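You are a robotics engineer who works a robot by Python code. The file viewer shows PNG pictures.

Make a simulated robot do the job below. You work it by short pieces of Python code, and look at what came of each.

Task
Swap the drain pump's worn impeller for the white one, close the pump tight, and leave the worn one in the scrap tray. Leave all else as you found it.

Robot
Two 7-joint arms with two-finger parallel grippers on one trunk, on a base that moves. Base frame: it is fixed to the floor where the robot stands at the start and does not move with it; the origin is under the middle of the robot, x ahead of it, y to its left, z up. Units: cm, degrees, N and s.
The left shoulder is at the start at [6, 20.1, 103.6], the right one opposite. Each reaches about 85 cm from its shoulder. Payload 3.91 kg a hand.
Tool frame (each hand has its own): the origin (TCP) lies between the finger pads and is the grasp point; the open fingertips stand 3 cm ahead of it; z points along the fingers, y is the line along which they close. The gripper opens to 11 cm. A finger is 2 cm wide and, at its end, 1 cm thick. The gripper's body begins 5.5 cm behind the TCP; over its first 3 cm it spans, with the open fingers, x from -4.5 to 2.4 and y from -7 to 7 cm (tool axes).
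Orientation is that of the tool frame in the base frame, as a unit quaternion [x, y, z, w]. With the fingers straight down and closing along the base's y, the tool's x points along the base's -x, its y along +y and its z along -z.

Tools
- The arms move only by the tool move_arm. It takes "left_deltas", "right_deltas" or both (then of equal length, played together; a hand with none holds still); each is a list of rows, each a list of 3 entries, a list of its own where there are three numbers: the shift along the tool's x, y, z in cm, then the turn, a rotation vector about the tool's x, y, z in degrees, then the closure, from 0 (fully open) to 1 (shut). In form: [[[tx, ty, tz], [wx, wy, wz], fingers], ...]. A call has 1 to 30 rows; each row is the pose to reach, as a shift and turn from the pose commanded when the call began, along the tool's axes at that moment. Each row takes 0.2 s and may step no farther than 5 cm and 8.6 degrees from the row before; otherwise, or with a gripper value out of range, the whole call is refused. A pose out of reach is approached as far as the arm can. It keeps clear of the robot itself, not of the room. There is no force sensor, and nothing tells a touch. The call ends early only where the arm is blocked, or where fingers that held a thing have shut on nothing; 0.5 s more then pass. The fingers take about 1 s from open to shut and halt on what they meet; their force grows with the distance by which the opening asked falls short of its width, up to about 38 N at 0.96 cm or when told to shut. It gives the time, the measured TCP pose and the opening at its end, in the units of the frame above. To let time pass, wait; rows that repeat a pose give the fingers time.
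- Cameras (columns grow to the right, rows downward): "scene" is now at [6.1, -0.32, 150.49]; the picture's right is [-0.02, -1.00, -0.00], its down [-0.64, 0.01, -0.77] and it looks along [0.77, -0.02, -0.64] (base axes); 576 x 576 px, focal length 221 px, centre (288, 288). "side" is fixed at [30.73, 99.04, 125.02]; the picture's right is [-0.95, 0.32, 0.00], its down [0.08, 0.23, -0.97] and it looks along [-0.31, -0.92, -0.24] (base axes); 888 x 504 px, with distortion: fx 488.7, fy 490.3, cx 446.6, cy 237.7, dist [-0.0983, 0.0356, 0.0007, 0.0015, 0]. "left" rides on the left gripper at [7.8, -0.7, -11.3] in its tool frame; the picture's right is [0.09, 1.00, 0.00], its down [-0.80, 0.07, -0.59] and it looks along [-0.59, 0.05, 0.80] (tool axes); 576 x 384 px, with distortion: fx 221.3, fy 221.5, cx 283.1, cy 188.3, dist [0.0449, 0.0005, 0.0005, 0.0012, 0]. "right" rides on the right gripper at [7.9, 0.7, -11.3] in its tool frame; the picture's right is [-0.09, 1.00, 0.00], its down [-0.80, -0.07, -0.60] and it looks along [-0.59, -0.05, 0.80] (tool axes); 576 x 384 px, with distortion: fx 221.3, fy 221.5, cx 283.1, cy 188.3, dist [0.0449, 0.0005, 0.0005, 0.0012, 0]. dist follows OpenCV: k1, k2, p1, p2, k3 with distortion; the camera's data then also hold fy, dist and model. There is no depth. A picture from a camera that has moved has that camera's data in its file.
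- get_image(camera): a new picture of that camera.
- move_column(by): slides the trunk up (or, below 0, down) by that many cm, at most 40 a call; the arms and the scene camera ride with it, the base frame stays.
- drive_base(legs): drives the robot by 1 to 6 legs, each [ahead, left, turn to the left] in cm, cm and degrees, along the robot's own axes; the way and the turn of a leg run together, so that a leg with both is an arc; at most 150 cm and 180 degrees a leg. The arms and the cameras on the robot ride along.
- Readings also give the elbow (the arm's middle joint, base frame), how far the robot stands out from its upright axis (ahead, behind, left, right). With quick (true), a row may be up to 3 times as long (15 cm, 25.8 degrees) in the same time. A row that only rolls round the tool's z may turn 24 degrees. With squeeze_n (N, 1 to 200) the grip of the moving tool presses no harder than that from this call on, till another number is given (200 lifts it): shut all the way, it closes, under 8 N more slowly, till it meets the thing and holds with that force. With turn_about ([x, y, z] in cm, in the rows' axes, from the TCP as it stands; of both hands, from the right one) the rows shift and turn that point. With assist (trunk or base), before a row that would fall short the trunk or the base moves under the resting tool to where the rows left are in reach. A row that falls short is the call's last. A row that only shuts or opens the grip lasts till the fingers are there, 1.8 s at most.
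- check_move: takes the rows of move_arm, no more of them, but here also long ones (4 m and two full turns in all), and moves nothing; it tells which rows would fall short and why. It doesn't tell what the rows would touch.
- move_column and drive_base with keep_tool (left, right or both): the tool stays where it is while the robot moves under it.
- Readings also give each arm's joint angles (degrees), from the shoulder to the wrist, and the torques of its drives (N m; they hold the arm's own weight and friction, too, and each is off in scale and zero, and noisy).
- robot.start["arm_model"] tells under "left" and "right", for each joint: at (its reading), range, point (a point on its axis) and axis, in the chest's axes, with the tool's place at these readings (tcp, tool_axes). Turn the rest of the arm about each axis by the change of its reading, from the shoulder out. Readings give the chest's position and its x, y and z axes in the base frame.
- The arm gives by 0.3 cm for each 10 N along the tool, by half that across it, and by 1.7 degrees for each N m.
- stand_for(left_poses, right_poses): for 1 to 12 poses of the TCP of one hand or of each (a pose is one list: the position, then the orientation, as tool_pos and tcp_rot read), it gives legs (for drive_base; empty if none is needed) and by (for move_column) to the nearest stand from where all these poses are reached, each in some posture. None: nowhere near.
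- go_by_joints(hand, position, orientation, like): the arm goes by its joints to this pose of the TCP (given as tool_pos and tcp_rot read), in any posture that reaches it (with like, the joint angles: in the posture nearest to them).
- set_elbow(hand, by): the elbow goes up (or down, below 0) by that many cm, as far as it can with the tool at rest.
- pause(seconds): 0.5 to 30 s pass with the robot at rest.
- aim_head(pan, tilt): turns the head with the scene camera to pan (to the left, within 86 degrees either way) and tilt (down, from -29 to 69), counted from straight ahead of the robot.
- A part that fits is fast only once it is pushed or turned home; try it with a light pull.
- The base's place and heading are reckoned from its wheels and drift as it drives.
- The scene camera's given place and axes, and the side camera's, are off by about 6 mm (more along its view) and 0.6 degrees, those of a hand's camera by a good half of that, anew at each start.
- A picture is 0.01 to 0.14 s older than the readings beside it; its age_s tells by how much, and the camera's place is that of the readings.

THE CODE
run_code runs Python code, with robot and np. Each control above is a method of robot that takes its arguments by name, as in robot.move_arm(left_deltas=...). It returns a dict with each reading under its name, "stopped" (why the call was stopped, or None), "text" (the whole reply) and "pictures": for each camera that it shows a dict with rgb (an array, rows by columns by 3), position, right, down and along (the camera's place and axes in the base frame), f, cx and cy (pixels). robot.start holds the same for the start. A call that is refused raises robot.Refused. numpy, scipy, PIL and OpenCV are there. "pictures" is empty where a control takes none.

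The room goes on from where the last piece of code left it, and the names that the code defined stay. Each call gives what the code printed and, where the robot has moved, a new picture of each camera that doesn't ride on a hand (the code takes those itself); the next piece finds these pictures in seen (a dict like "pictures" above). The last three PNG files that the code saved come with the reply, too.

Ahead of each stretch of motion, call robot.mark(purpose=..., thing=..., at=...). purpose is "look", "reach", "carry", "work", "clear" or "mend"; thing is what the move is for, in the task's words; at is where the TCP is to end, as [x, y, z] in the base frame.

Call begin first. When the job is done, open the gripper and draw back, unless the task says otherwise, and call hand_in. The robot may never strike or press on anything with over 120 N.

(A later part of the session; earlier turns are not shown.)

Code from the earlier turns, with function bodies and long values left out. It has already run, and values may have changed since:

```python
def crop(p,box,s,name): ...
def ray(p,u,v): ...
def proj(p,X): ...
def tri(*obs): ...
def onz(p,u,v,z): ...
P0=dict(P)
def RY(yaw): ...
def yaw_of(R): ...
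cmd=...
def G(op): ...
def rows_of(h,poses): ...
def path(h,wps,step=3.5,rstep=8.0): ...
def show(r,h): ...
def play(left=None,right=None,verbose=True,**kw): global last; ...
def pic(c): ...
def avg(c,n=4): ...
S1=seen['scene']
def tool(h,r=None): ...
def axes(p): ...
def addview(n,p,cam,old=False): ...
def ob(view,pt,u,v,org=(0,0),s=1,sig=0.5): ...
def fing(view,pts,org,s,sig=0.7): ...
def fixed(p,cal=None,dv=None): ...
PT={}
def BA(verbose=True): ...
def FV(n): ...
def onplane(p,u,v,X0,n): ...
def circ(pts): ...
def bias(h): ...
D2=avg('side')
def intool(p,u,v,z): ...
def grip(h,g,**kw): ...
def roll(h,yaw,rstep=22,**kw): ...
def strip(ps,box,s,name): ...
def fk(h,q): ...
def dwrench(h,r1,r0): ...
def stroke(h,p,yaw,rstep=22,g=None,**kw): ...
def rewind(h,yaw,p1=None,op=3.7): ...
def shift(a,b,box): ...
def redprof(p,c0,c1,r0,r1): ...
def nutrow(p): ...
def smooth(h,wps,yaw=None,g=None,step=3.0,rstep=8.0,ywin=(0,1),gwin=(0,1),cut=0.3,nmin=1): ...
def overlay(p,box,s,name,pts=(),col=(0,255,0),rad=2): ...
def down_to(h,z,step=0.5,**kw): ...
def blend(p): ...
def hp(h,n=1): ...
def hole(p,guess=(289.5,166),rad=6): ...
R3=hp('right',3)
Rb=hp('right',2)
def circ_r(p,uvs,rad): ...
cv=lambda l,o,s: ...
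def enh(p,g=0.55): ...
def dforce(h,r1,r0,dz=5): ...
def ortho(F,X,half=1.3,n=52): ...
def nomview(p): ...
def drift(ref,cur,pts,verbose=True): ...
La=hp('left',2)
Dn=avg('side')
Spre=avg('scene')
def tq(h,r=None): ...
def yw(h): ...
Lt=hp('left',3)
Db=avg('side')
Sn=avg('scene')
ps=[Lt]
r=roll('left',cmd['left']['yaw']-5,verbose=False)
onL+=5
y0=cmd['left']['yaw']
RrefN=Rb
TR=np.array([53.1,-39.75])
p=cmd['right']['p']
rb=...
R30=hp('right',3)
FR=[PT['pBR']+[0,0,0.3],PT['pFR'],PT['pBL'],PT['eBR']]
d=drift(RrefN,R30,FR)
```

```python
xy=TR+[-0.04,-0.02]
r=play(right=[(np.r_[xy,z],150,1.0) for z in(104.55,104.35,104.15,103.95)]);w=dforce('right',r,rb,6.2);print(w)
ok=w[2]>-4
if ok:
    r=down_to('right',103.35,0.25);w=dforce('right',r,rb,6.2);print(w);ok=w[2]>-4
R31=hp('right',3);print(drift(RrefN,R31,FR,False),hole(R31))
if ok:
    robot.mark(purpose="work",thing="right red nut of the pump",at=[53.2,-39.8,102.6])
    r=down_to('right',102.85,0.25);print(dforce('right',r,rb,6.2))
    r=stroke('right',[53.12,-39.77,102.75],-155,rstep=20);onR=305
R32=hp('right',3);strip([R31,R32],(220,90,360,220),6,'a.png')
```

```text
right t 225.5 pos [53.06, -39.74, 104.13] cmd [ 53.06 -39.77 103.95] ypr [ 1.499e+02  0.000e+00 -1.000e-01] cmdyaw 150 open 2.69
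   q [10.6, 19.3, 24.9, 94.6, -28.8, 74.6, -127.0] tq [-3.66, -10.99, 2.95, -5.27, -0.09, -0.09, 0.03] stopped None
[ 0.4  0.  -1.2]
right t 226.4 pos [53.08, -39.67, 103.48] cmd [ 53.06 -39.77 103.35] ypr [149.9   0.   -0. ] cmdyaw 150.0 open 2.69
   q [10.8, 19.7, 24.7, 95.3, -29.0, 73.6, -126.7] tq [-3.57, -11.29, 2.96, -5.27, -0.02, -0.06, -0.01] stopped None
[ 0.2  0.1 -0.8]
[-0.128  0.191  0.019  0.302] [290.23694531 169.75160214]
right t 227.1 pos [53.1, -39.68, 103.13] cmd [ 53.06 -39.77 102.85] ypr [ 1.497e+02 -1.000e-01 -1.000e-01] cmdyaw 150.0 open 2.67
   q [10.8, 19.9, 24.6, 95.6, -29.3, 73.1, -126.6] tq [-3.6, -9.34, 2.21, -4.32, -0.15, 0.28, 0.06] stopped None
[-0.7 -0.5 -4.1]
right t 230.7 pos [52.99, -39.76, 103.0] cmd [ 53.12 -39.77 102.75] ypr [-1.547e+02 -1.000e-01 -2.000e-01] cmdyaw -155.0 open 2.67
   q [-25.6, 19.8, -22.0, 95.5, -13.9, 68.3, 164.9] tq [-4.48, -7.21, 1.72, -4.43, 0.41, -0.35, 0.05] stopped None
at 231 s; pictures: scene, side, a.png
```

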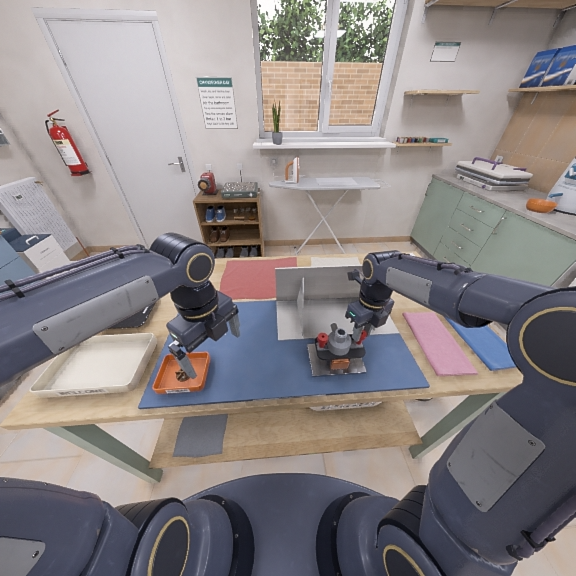

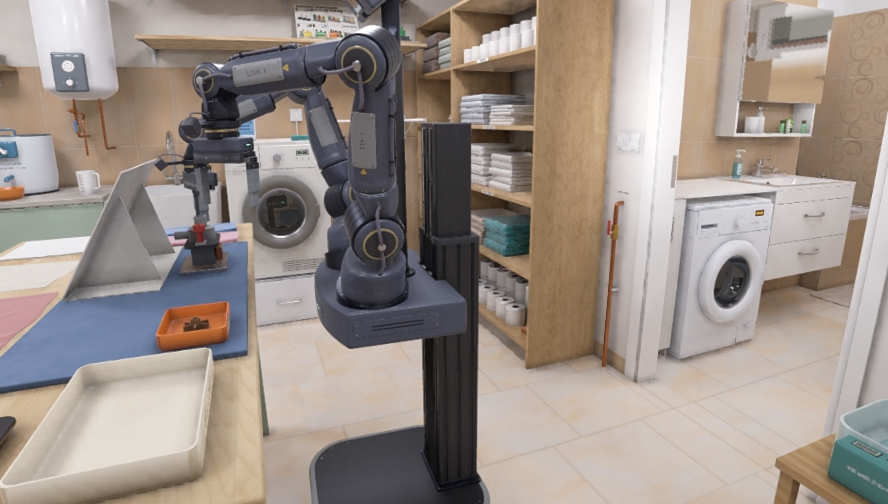

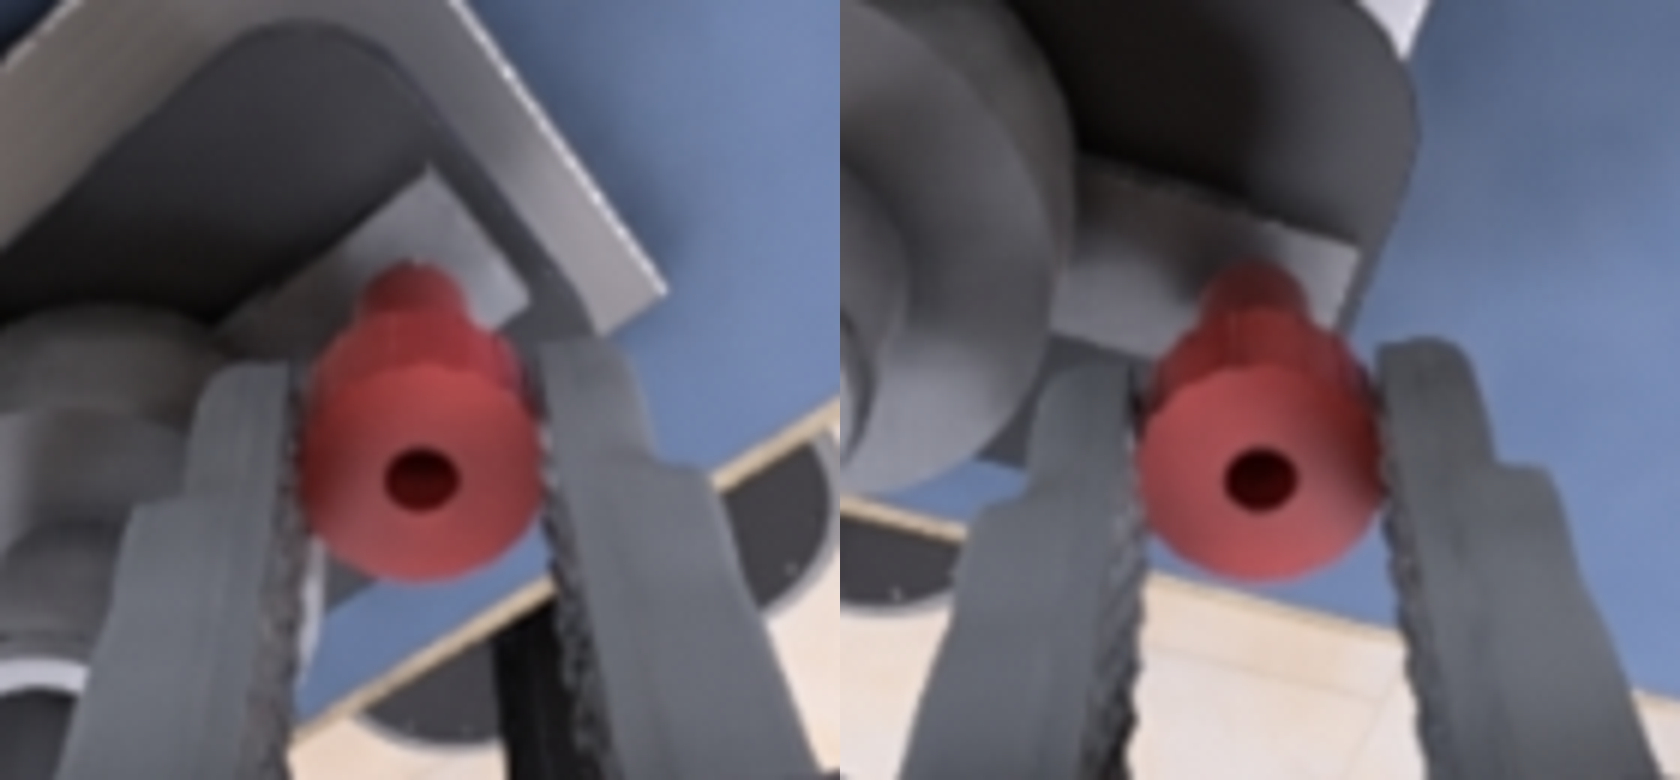

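```python
zc=103.08;xy=np.array([53.08,-39.77])
for k in range(4):
    zc-=0.107
    rf=rewind('right',150,np.r_[xy,zc],op=3.8);Ra=hp('right',2);e=intool(Ra,*hole(Ra),1.8);print('e',e.round(2))
    assert np.abs(e[:2]).max()<0.3
    xy=xy+0.5*RY(150).apply([e[0],e[1],0])[:2]
    grip('right',1.0)
    y1=-155 if k<3 else -45
    r=stroke('right',np.r_[xy+[0.04,0],zc-0.25],y1);onR+=150-y1
    print(onR,'torque',tq('right'))
    if tq('right')>0.2: break
Spre=avg('scene')
while tq('right')<0.66 and cmd['right']['yaw']>-148:
    st=20 if tq('right')<0.13 else (12 if tq('right')<0.45 else 6)
    r=roll('right',max(-155,cmd['right']['yaw']-st),verbose=False);onR+=st;print(onR,cmd['right']['yaw'],yw('right'),tq('right'),r['right_opening'])
Rt=hp('right',3);strip([Ra,Rt],(220,90,360,220),6,'a.png')
Sn=avg('scene');strip([S1,Sn],(300,315,375,385),11,'b.png')
```

```text
right t 234.5 pos [53.15, -39.67, 103.0] cmd [ 53.08 -39.77 102.97] ypr [ 1.505e+02  0.000e+00 -1.000e-01] cmdyaw 150.0 open 3.79
   q [11.9, 20.1, 26.1, 95.5, -29.6, 73.6, -126.7] tq [-3.36, -10.87, 2.78, -5.48, 0.0, 0.07, -0.02] stopped None
e [0.12 0.06 1.8 ]
right t 235.3 pos [53.05, -39.6, 103.09] cmd [ 53.08 -39.77 102.97] ypr [ 1.497e+02  1.000e-01 -1.000e-01] cmdyaw 150.0 open 2.7
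   q [11.8, 20.2, 25.9, 95.5, -29.6, 73.5, -126.2] tq [-3.89, -11.34, 3.22, -5.18, -0.01, 0.01, 0.03] stopped None
right t 238.8 pos [53.08, -39.67, 102.96] cmd [ 53.16 -39.83 102.72] ypr [-155.3    0.2   -0.2] cmdyaw -155.0 open 2.68
   q [-26.5, 20.1, -23.4, 95.4, -13.2, 68.2, 164.8] tq [-4.26, -6.85, 1.62, -5.44, 0.28, -0.82, 0.07] stopped None
610 torque 0.07
right t 242.4 pos [53.05, -39.76, 103.02] cmd [ 53.12 -39.83 102.87] ypr [1.5e+02 1.0e-01 0.0e+00] cmdyaw 150.0 open 3.76
   q [11.7, 20.1, 25.5, 95.6, -29.4, 73.3, -126.7] tq [-3.95, -11.15, 2.95, -5.37, -0.04, 0.01, 0.06] stopped None
e [ 0.07 -0.09  1.8 ]
right t 243.4 pos [53.14, -39.79, 102.93] cmd [ 53.12 -39.83 102.87] ypr [1.5e+02 1.0e-01 1.0e-01] cmdyaw 150.0 open 2.64
   q [11.7, 20.2, 25.4, 95.7, -29.3, 73.1, -126.7] tq [-3.12, -11.91, 2.29, -4.83, -0.32, 0.54, 0.02] stopped None
right t 246.8 pos [53.24, -39.86, 102.8] cmd [ 53.21 -39.81 102.62] ypr [-155.4    0.2   -0. ] cmdyaw -155.0 open 2.64
   q [-27.0, 20.3, -24.4, 95.6, -12.8, 67.8, 164.4] tq [-3.39, -7.6, 0.72, -6.32, -0.31, -0.67, 0.08] stopped None
915 torque 0.08
right t 250.8 pos [53.06, -39.72, 102.85] cmd [ 53.17 -39.81 102.76] ypr [ 1.5e+02  0.0e+00 -1.0e-01] cmdyaw 150.0 open 3.75
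   q [11.2, 20.2, 24.9, 95.8, -29.5, 72.8, -126.5] tq [-3.82, -10.88, 2.73, -5.21, 0.04, 0.0, -0.01] stopped None
e [-0.    0.05  1.8 ]
right t 251.6 pos [53.09, -39.75, 102.8] cmd [ 53.17 -39.81 102.76] ypr [1.5e+02 1.0e-01 0.0e+00] cmdyaw 150.0 open 2.62
   q [11.2, 20.3, 24.9, 95.7, -29.5, 72.9, -126.6] tq [-3.8, -11.98, 3.26, -5.58, -0.01, -0.07, 0.0] stopped None
right t 255.1 pos [53.14, -39.8, 102.75] cmd [ 53.19 -39.83 102.51] ypr [-1.552e+02 -1.000e-01 -1.000e-01] cmdyaw -155.0 open 2.62
   q [-27.5, 20.4, -24.9, 95.8, -12.7, 67.3, 164.2] tq [-3.52, -7.14, 1.15, -5.06, -0.11, -0.15, 0.07] stopped None
1220 torque 0.07
right t 258.8 pos [53.06, -39.8, 102.77] cmd [ 53.15 -39.83 102.65] ypr [150.3   0.2  -0.3] cmdyaw 150.0 open 3.83
   q [11.0, 20.4, 24.6, 95.7, -29.6, 73.0, -126.9] tq [-3.59, -10.98, 3.21, -5.38, -0.12, 0.03, 0.0] stopped None
e [ 0.   -0.05  1.8 ]
right t 259.5 pos [53.22, -39.73, 102.81] cmd [ 53.15 -39.83 102.65] ypr [ 1.499e+02 -3.000e-01 -1.000e-01] cmdyaw 150.0 open 2.63
   q [11.0, 20.1, 24.5, 96.1, -29.6, 72.3, -126.3] tq [-3.9, -11.55, 2.91, -5.39, -0.22, 0.04, 0.08] stopped None
right t 261.9 pos [53.24, -39.85, 102.64] cmd [ 53.21 -39.81 102.4 ] ypr [-45.1   0.   -0. ] cmdyaw -45.0 open 2.61
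   q [-13.0, 19.1, -6.4, 95.8, -19.1, 68.8, 59.5] tq [-3.75, -8.88, 1.67, -3.77, 0.14, 0.25, 0.08] stopped None
1415 torque 0.08
1435 -65.0 -64.8 0.11 2.61
1455 -85.0 -84.7 0.29 2.61
1467 -97.0 -96.2 0.43 2.61
1479 -109.0 -108.0 0.6 2.63
1485 -115.0 -113.9 0.7 2.64
at 265 s; pictures: scene, side, a.png, b.png
```

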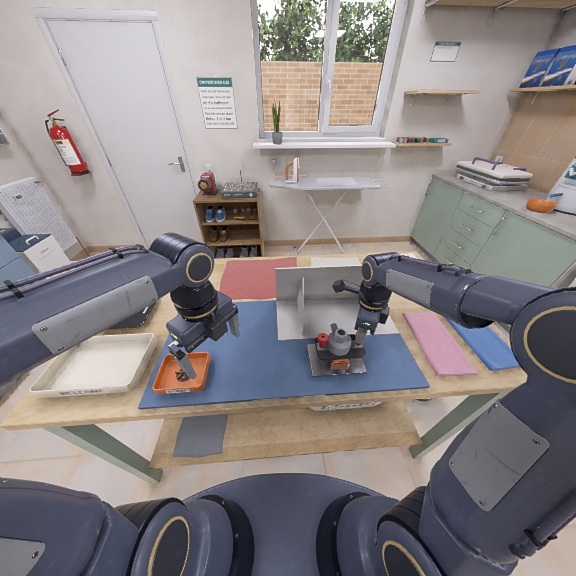

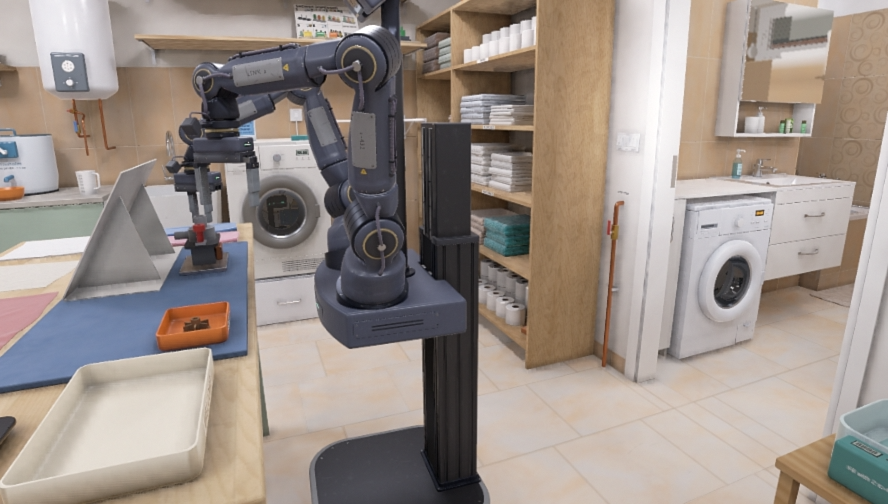

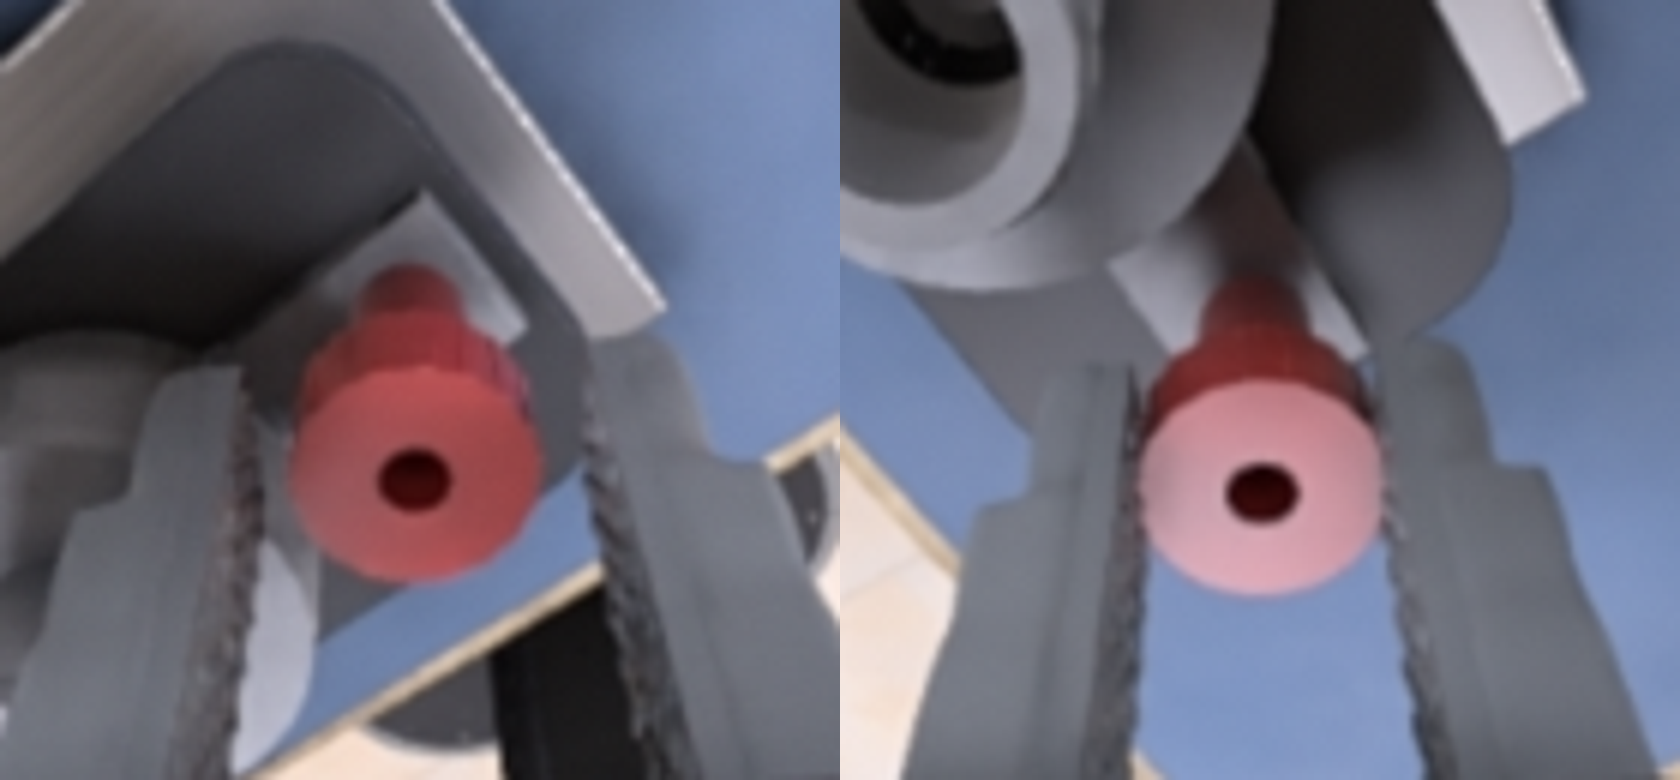

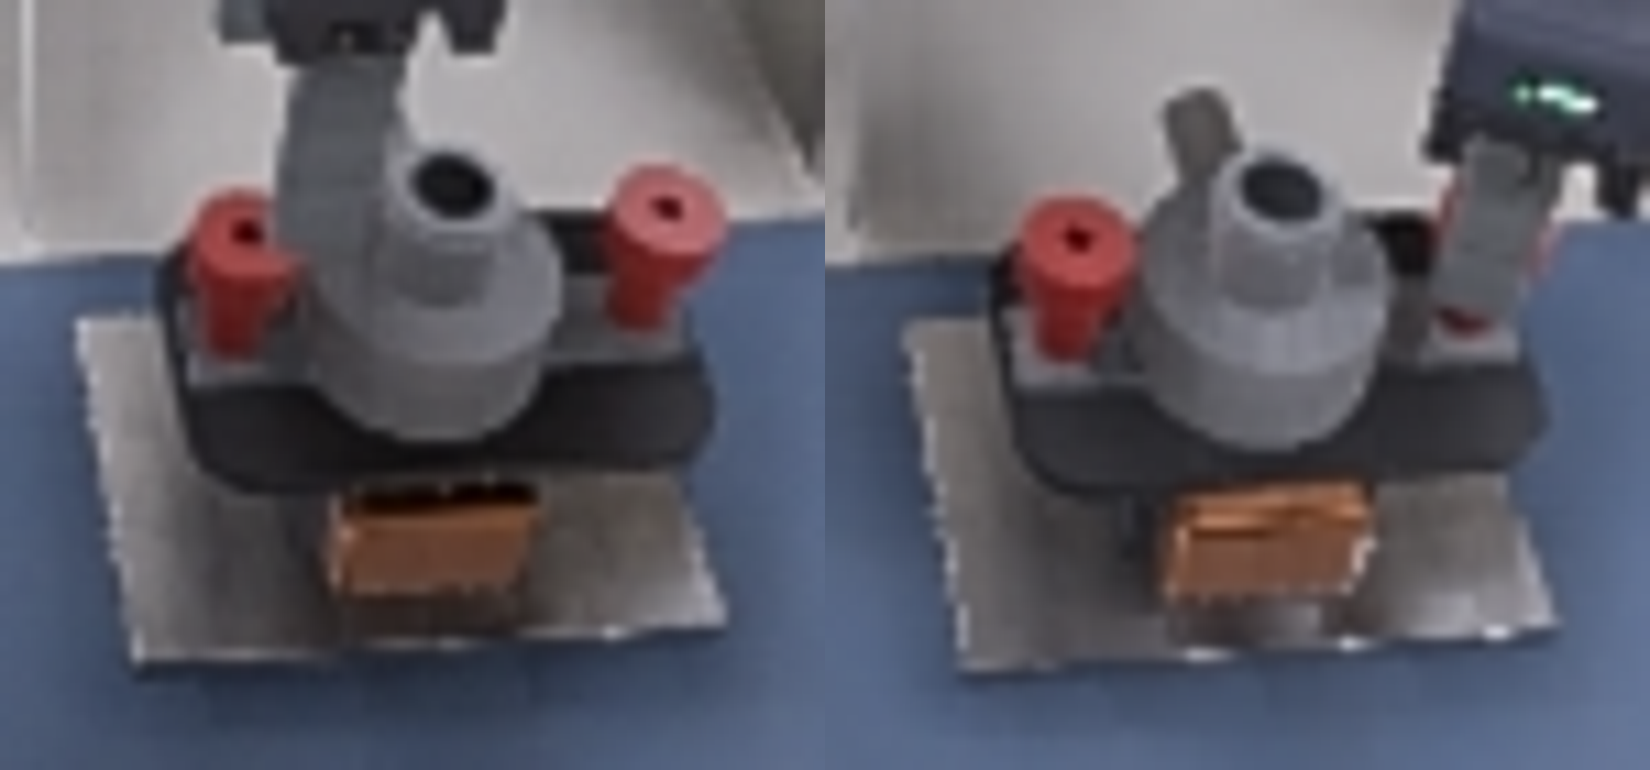

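```python
robot.mark(purpose="clear",thing="right red nut of the pump",at=[40,-54,113])
grip('right',G(3.9))
p=cmd['right']['p'].copy()
play(right=smooth('right',[(p[0],p[1],111),(40,-54,113)],yaw=-50,g=0.0,step=3.5,cut=0.45,ywin=(0.25,1),gwin=(0.35,1)))
Sf=avg('scene');Df=avg('side')
strip([S1,Sf],(300,315,375,385),11,'a.png')
strip([P0['side'],Df],(0,140,270,400),3,'b.png')
crop(Sf,(20,240,560,430),3,'c.png')
print('stand',shift(P0['side'],Df,(60,230,160,305)),'pump',shift(P0['side'],Df,(180,245,228,275)),'tray',shift(P0['side'],Df,(152,330,232,355)))
```

```text
right t 265.4 pos [53.1, -39.71, 102.44] cmd [ 53.21 -39.81 102.4 ] ypr [-114.9   -0.    -0.3] cmdyaw -115.0 open 3.95
   q [-22.3, 19.6, -18.0, 96.2, -15.4, 67.6, 126.4] tq [-4.27, -9.12, 1.32, -5.74, -0.07, -0.09, 0.05] stopped None
right t 268.2 pos [39.89, -53.92, 113.28] cmd [ 40. -54. 113.] ypr [-50.2  -0.2  -0.1] cmdyaw -50.0 open 10.99
   q [-16.7, -9.8, -21.5, 98.5, -23.6, 88.8, 45.8] tq [-1.18, -1.5, 2.8, -6.06, -0.07, 0.1, 0.05] stopped None
stand (array([ 0.08, -0.  ]), 0.992) pump (array([ 0.69, -0.08]), 0.971) tray (array([-0.05,  0.11]), 0.978)
at 268 s; pictures: scene, side, a.png, b.png, c.png
```

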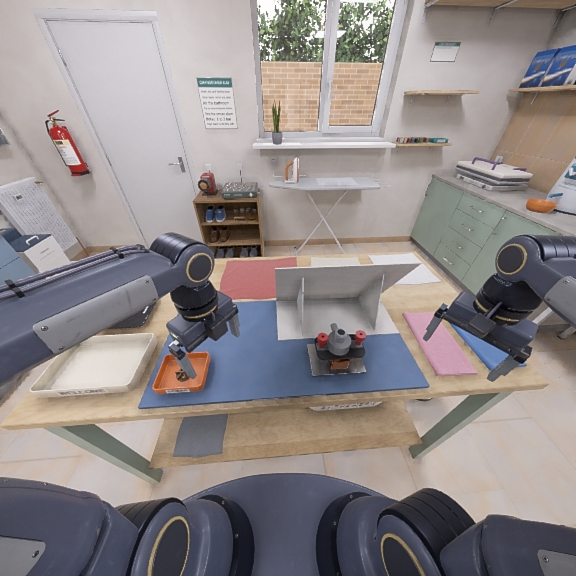

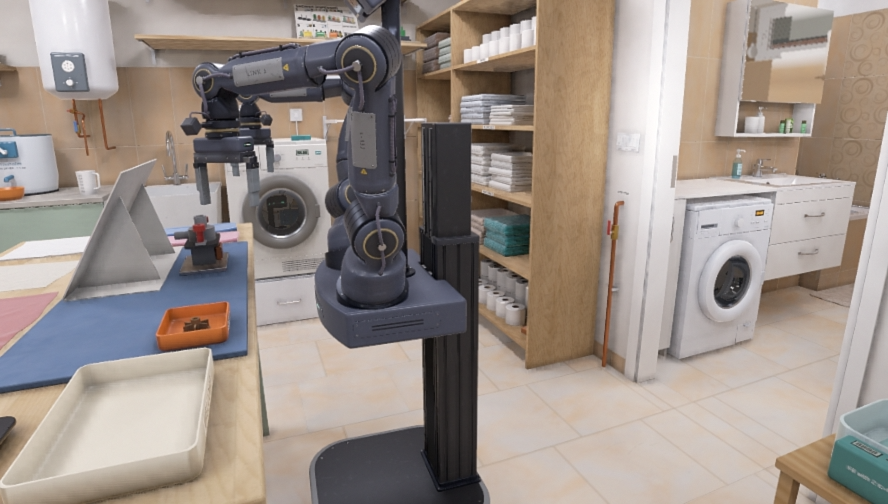

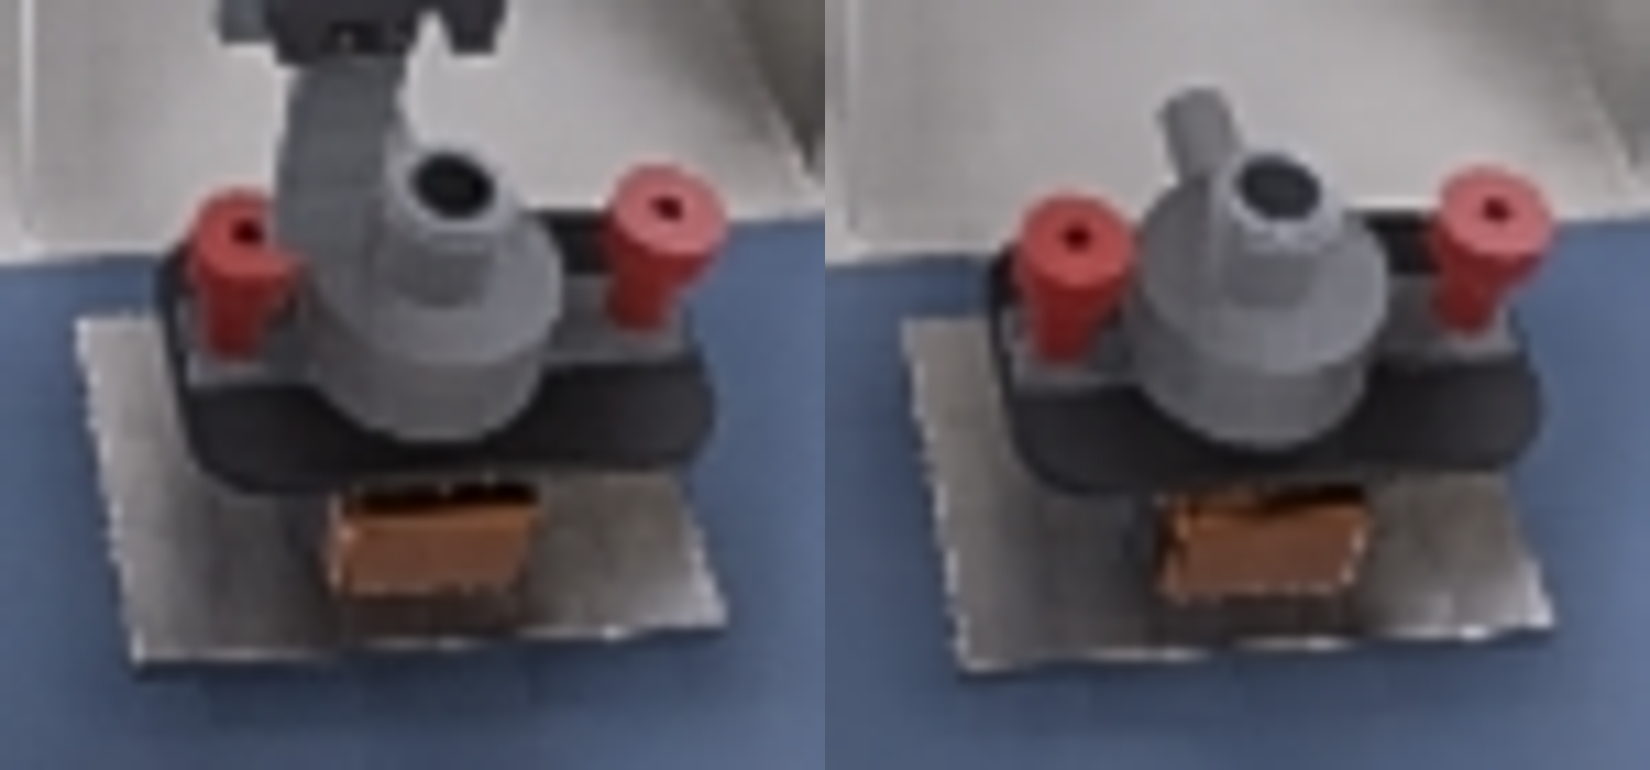

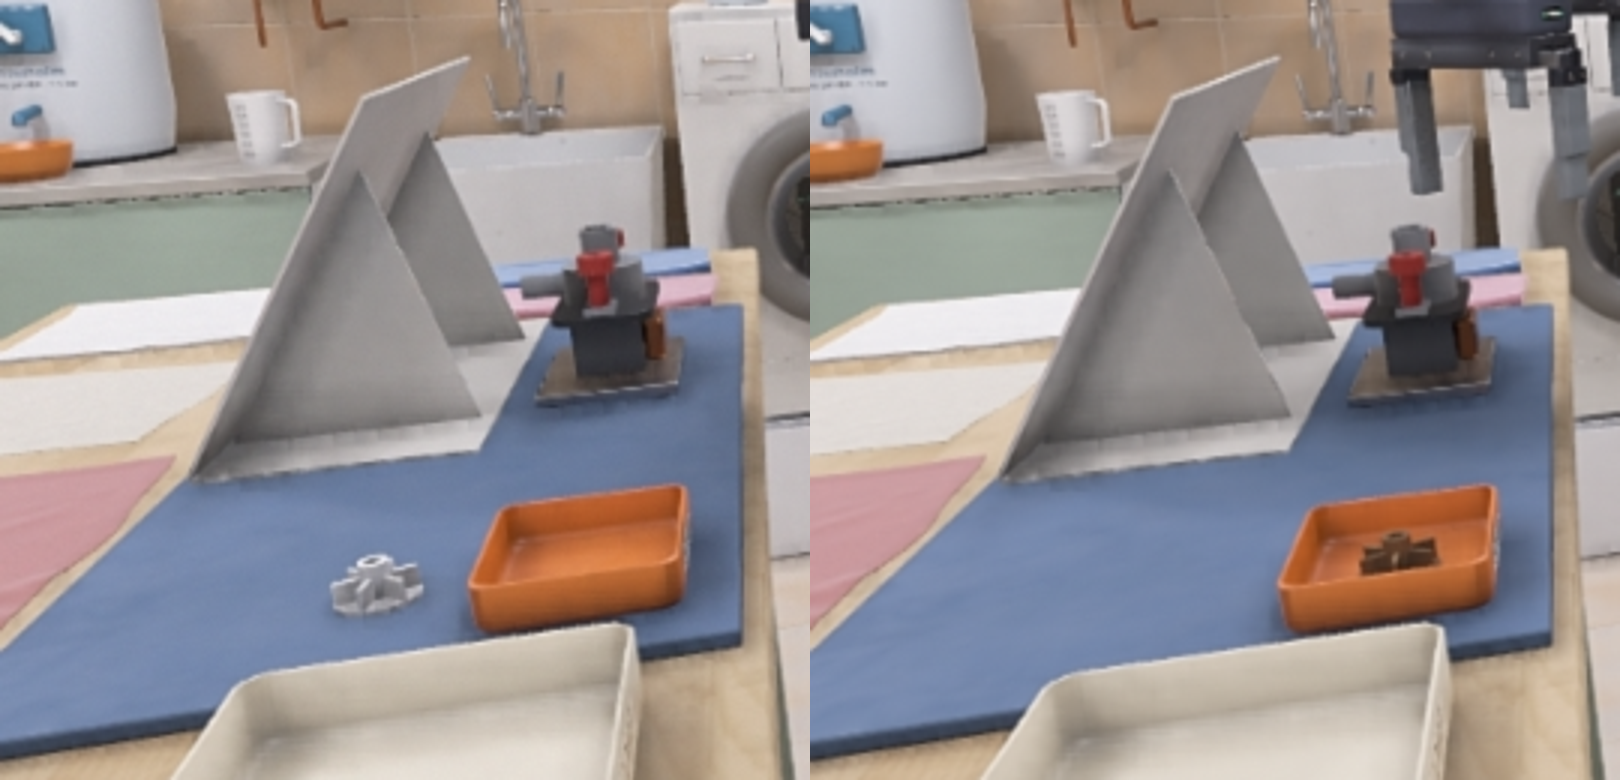

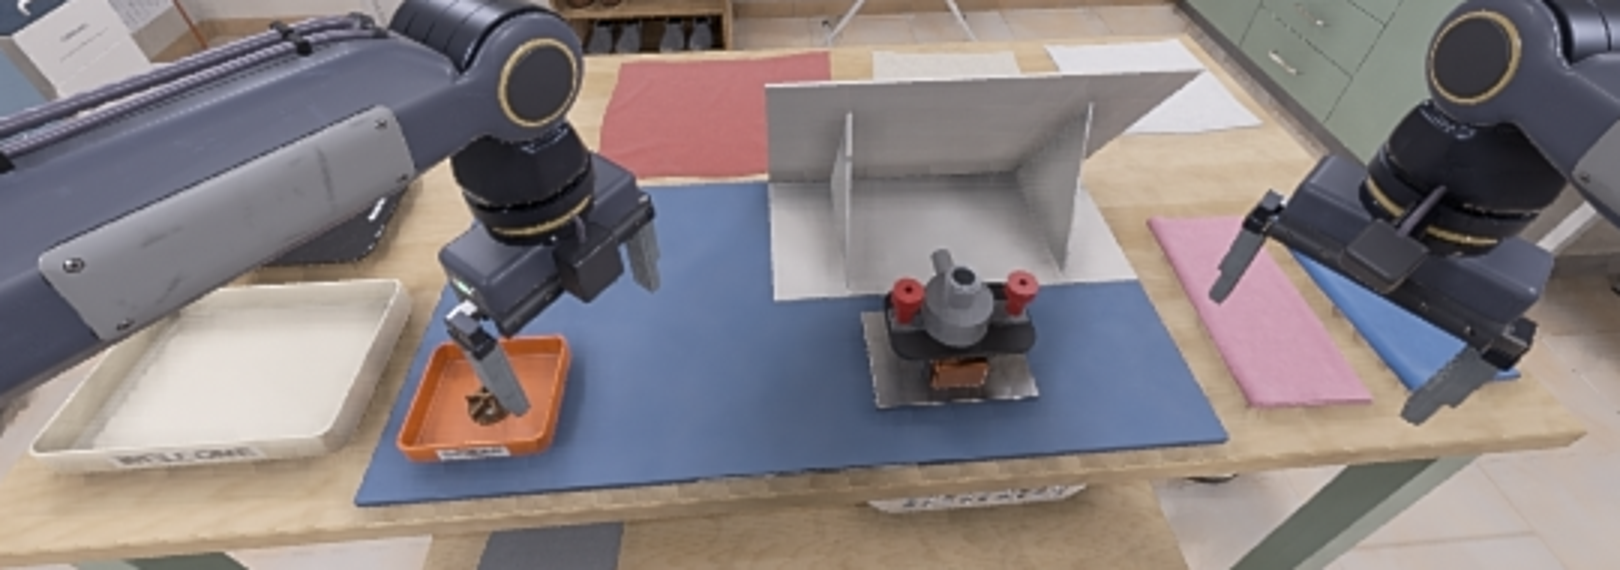

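Request:
hand_in()

```text
Handed in.
```

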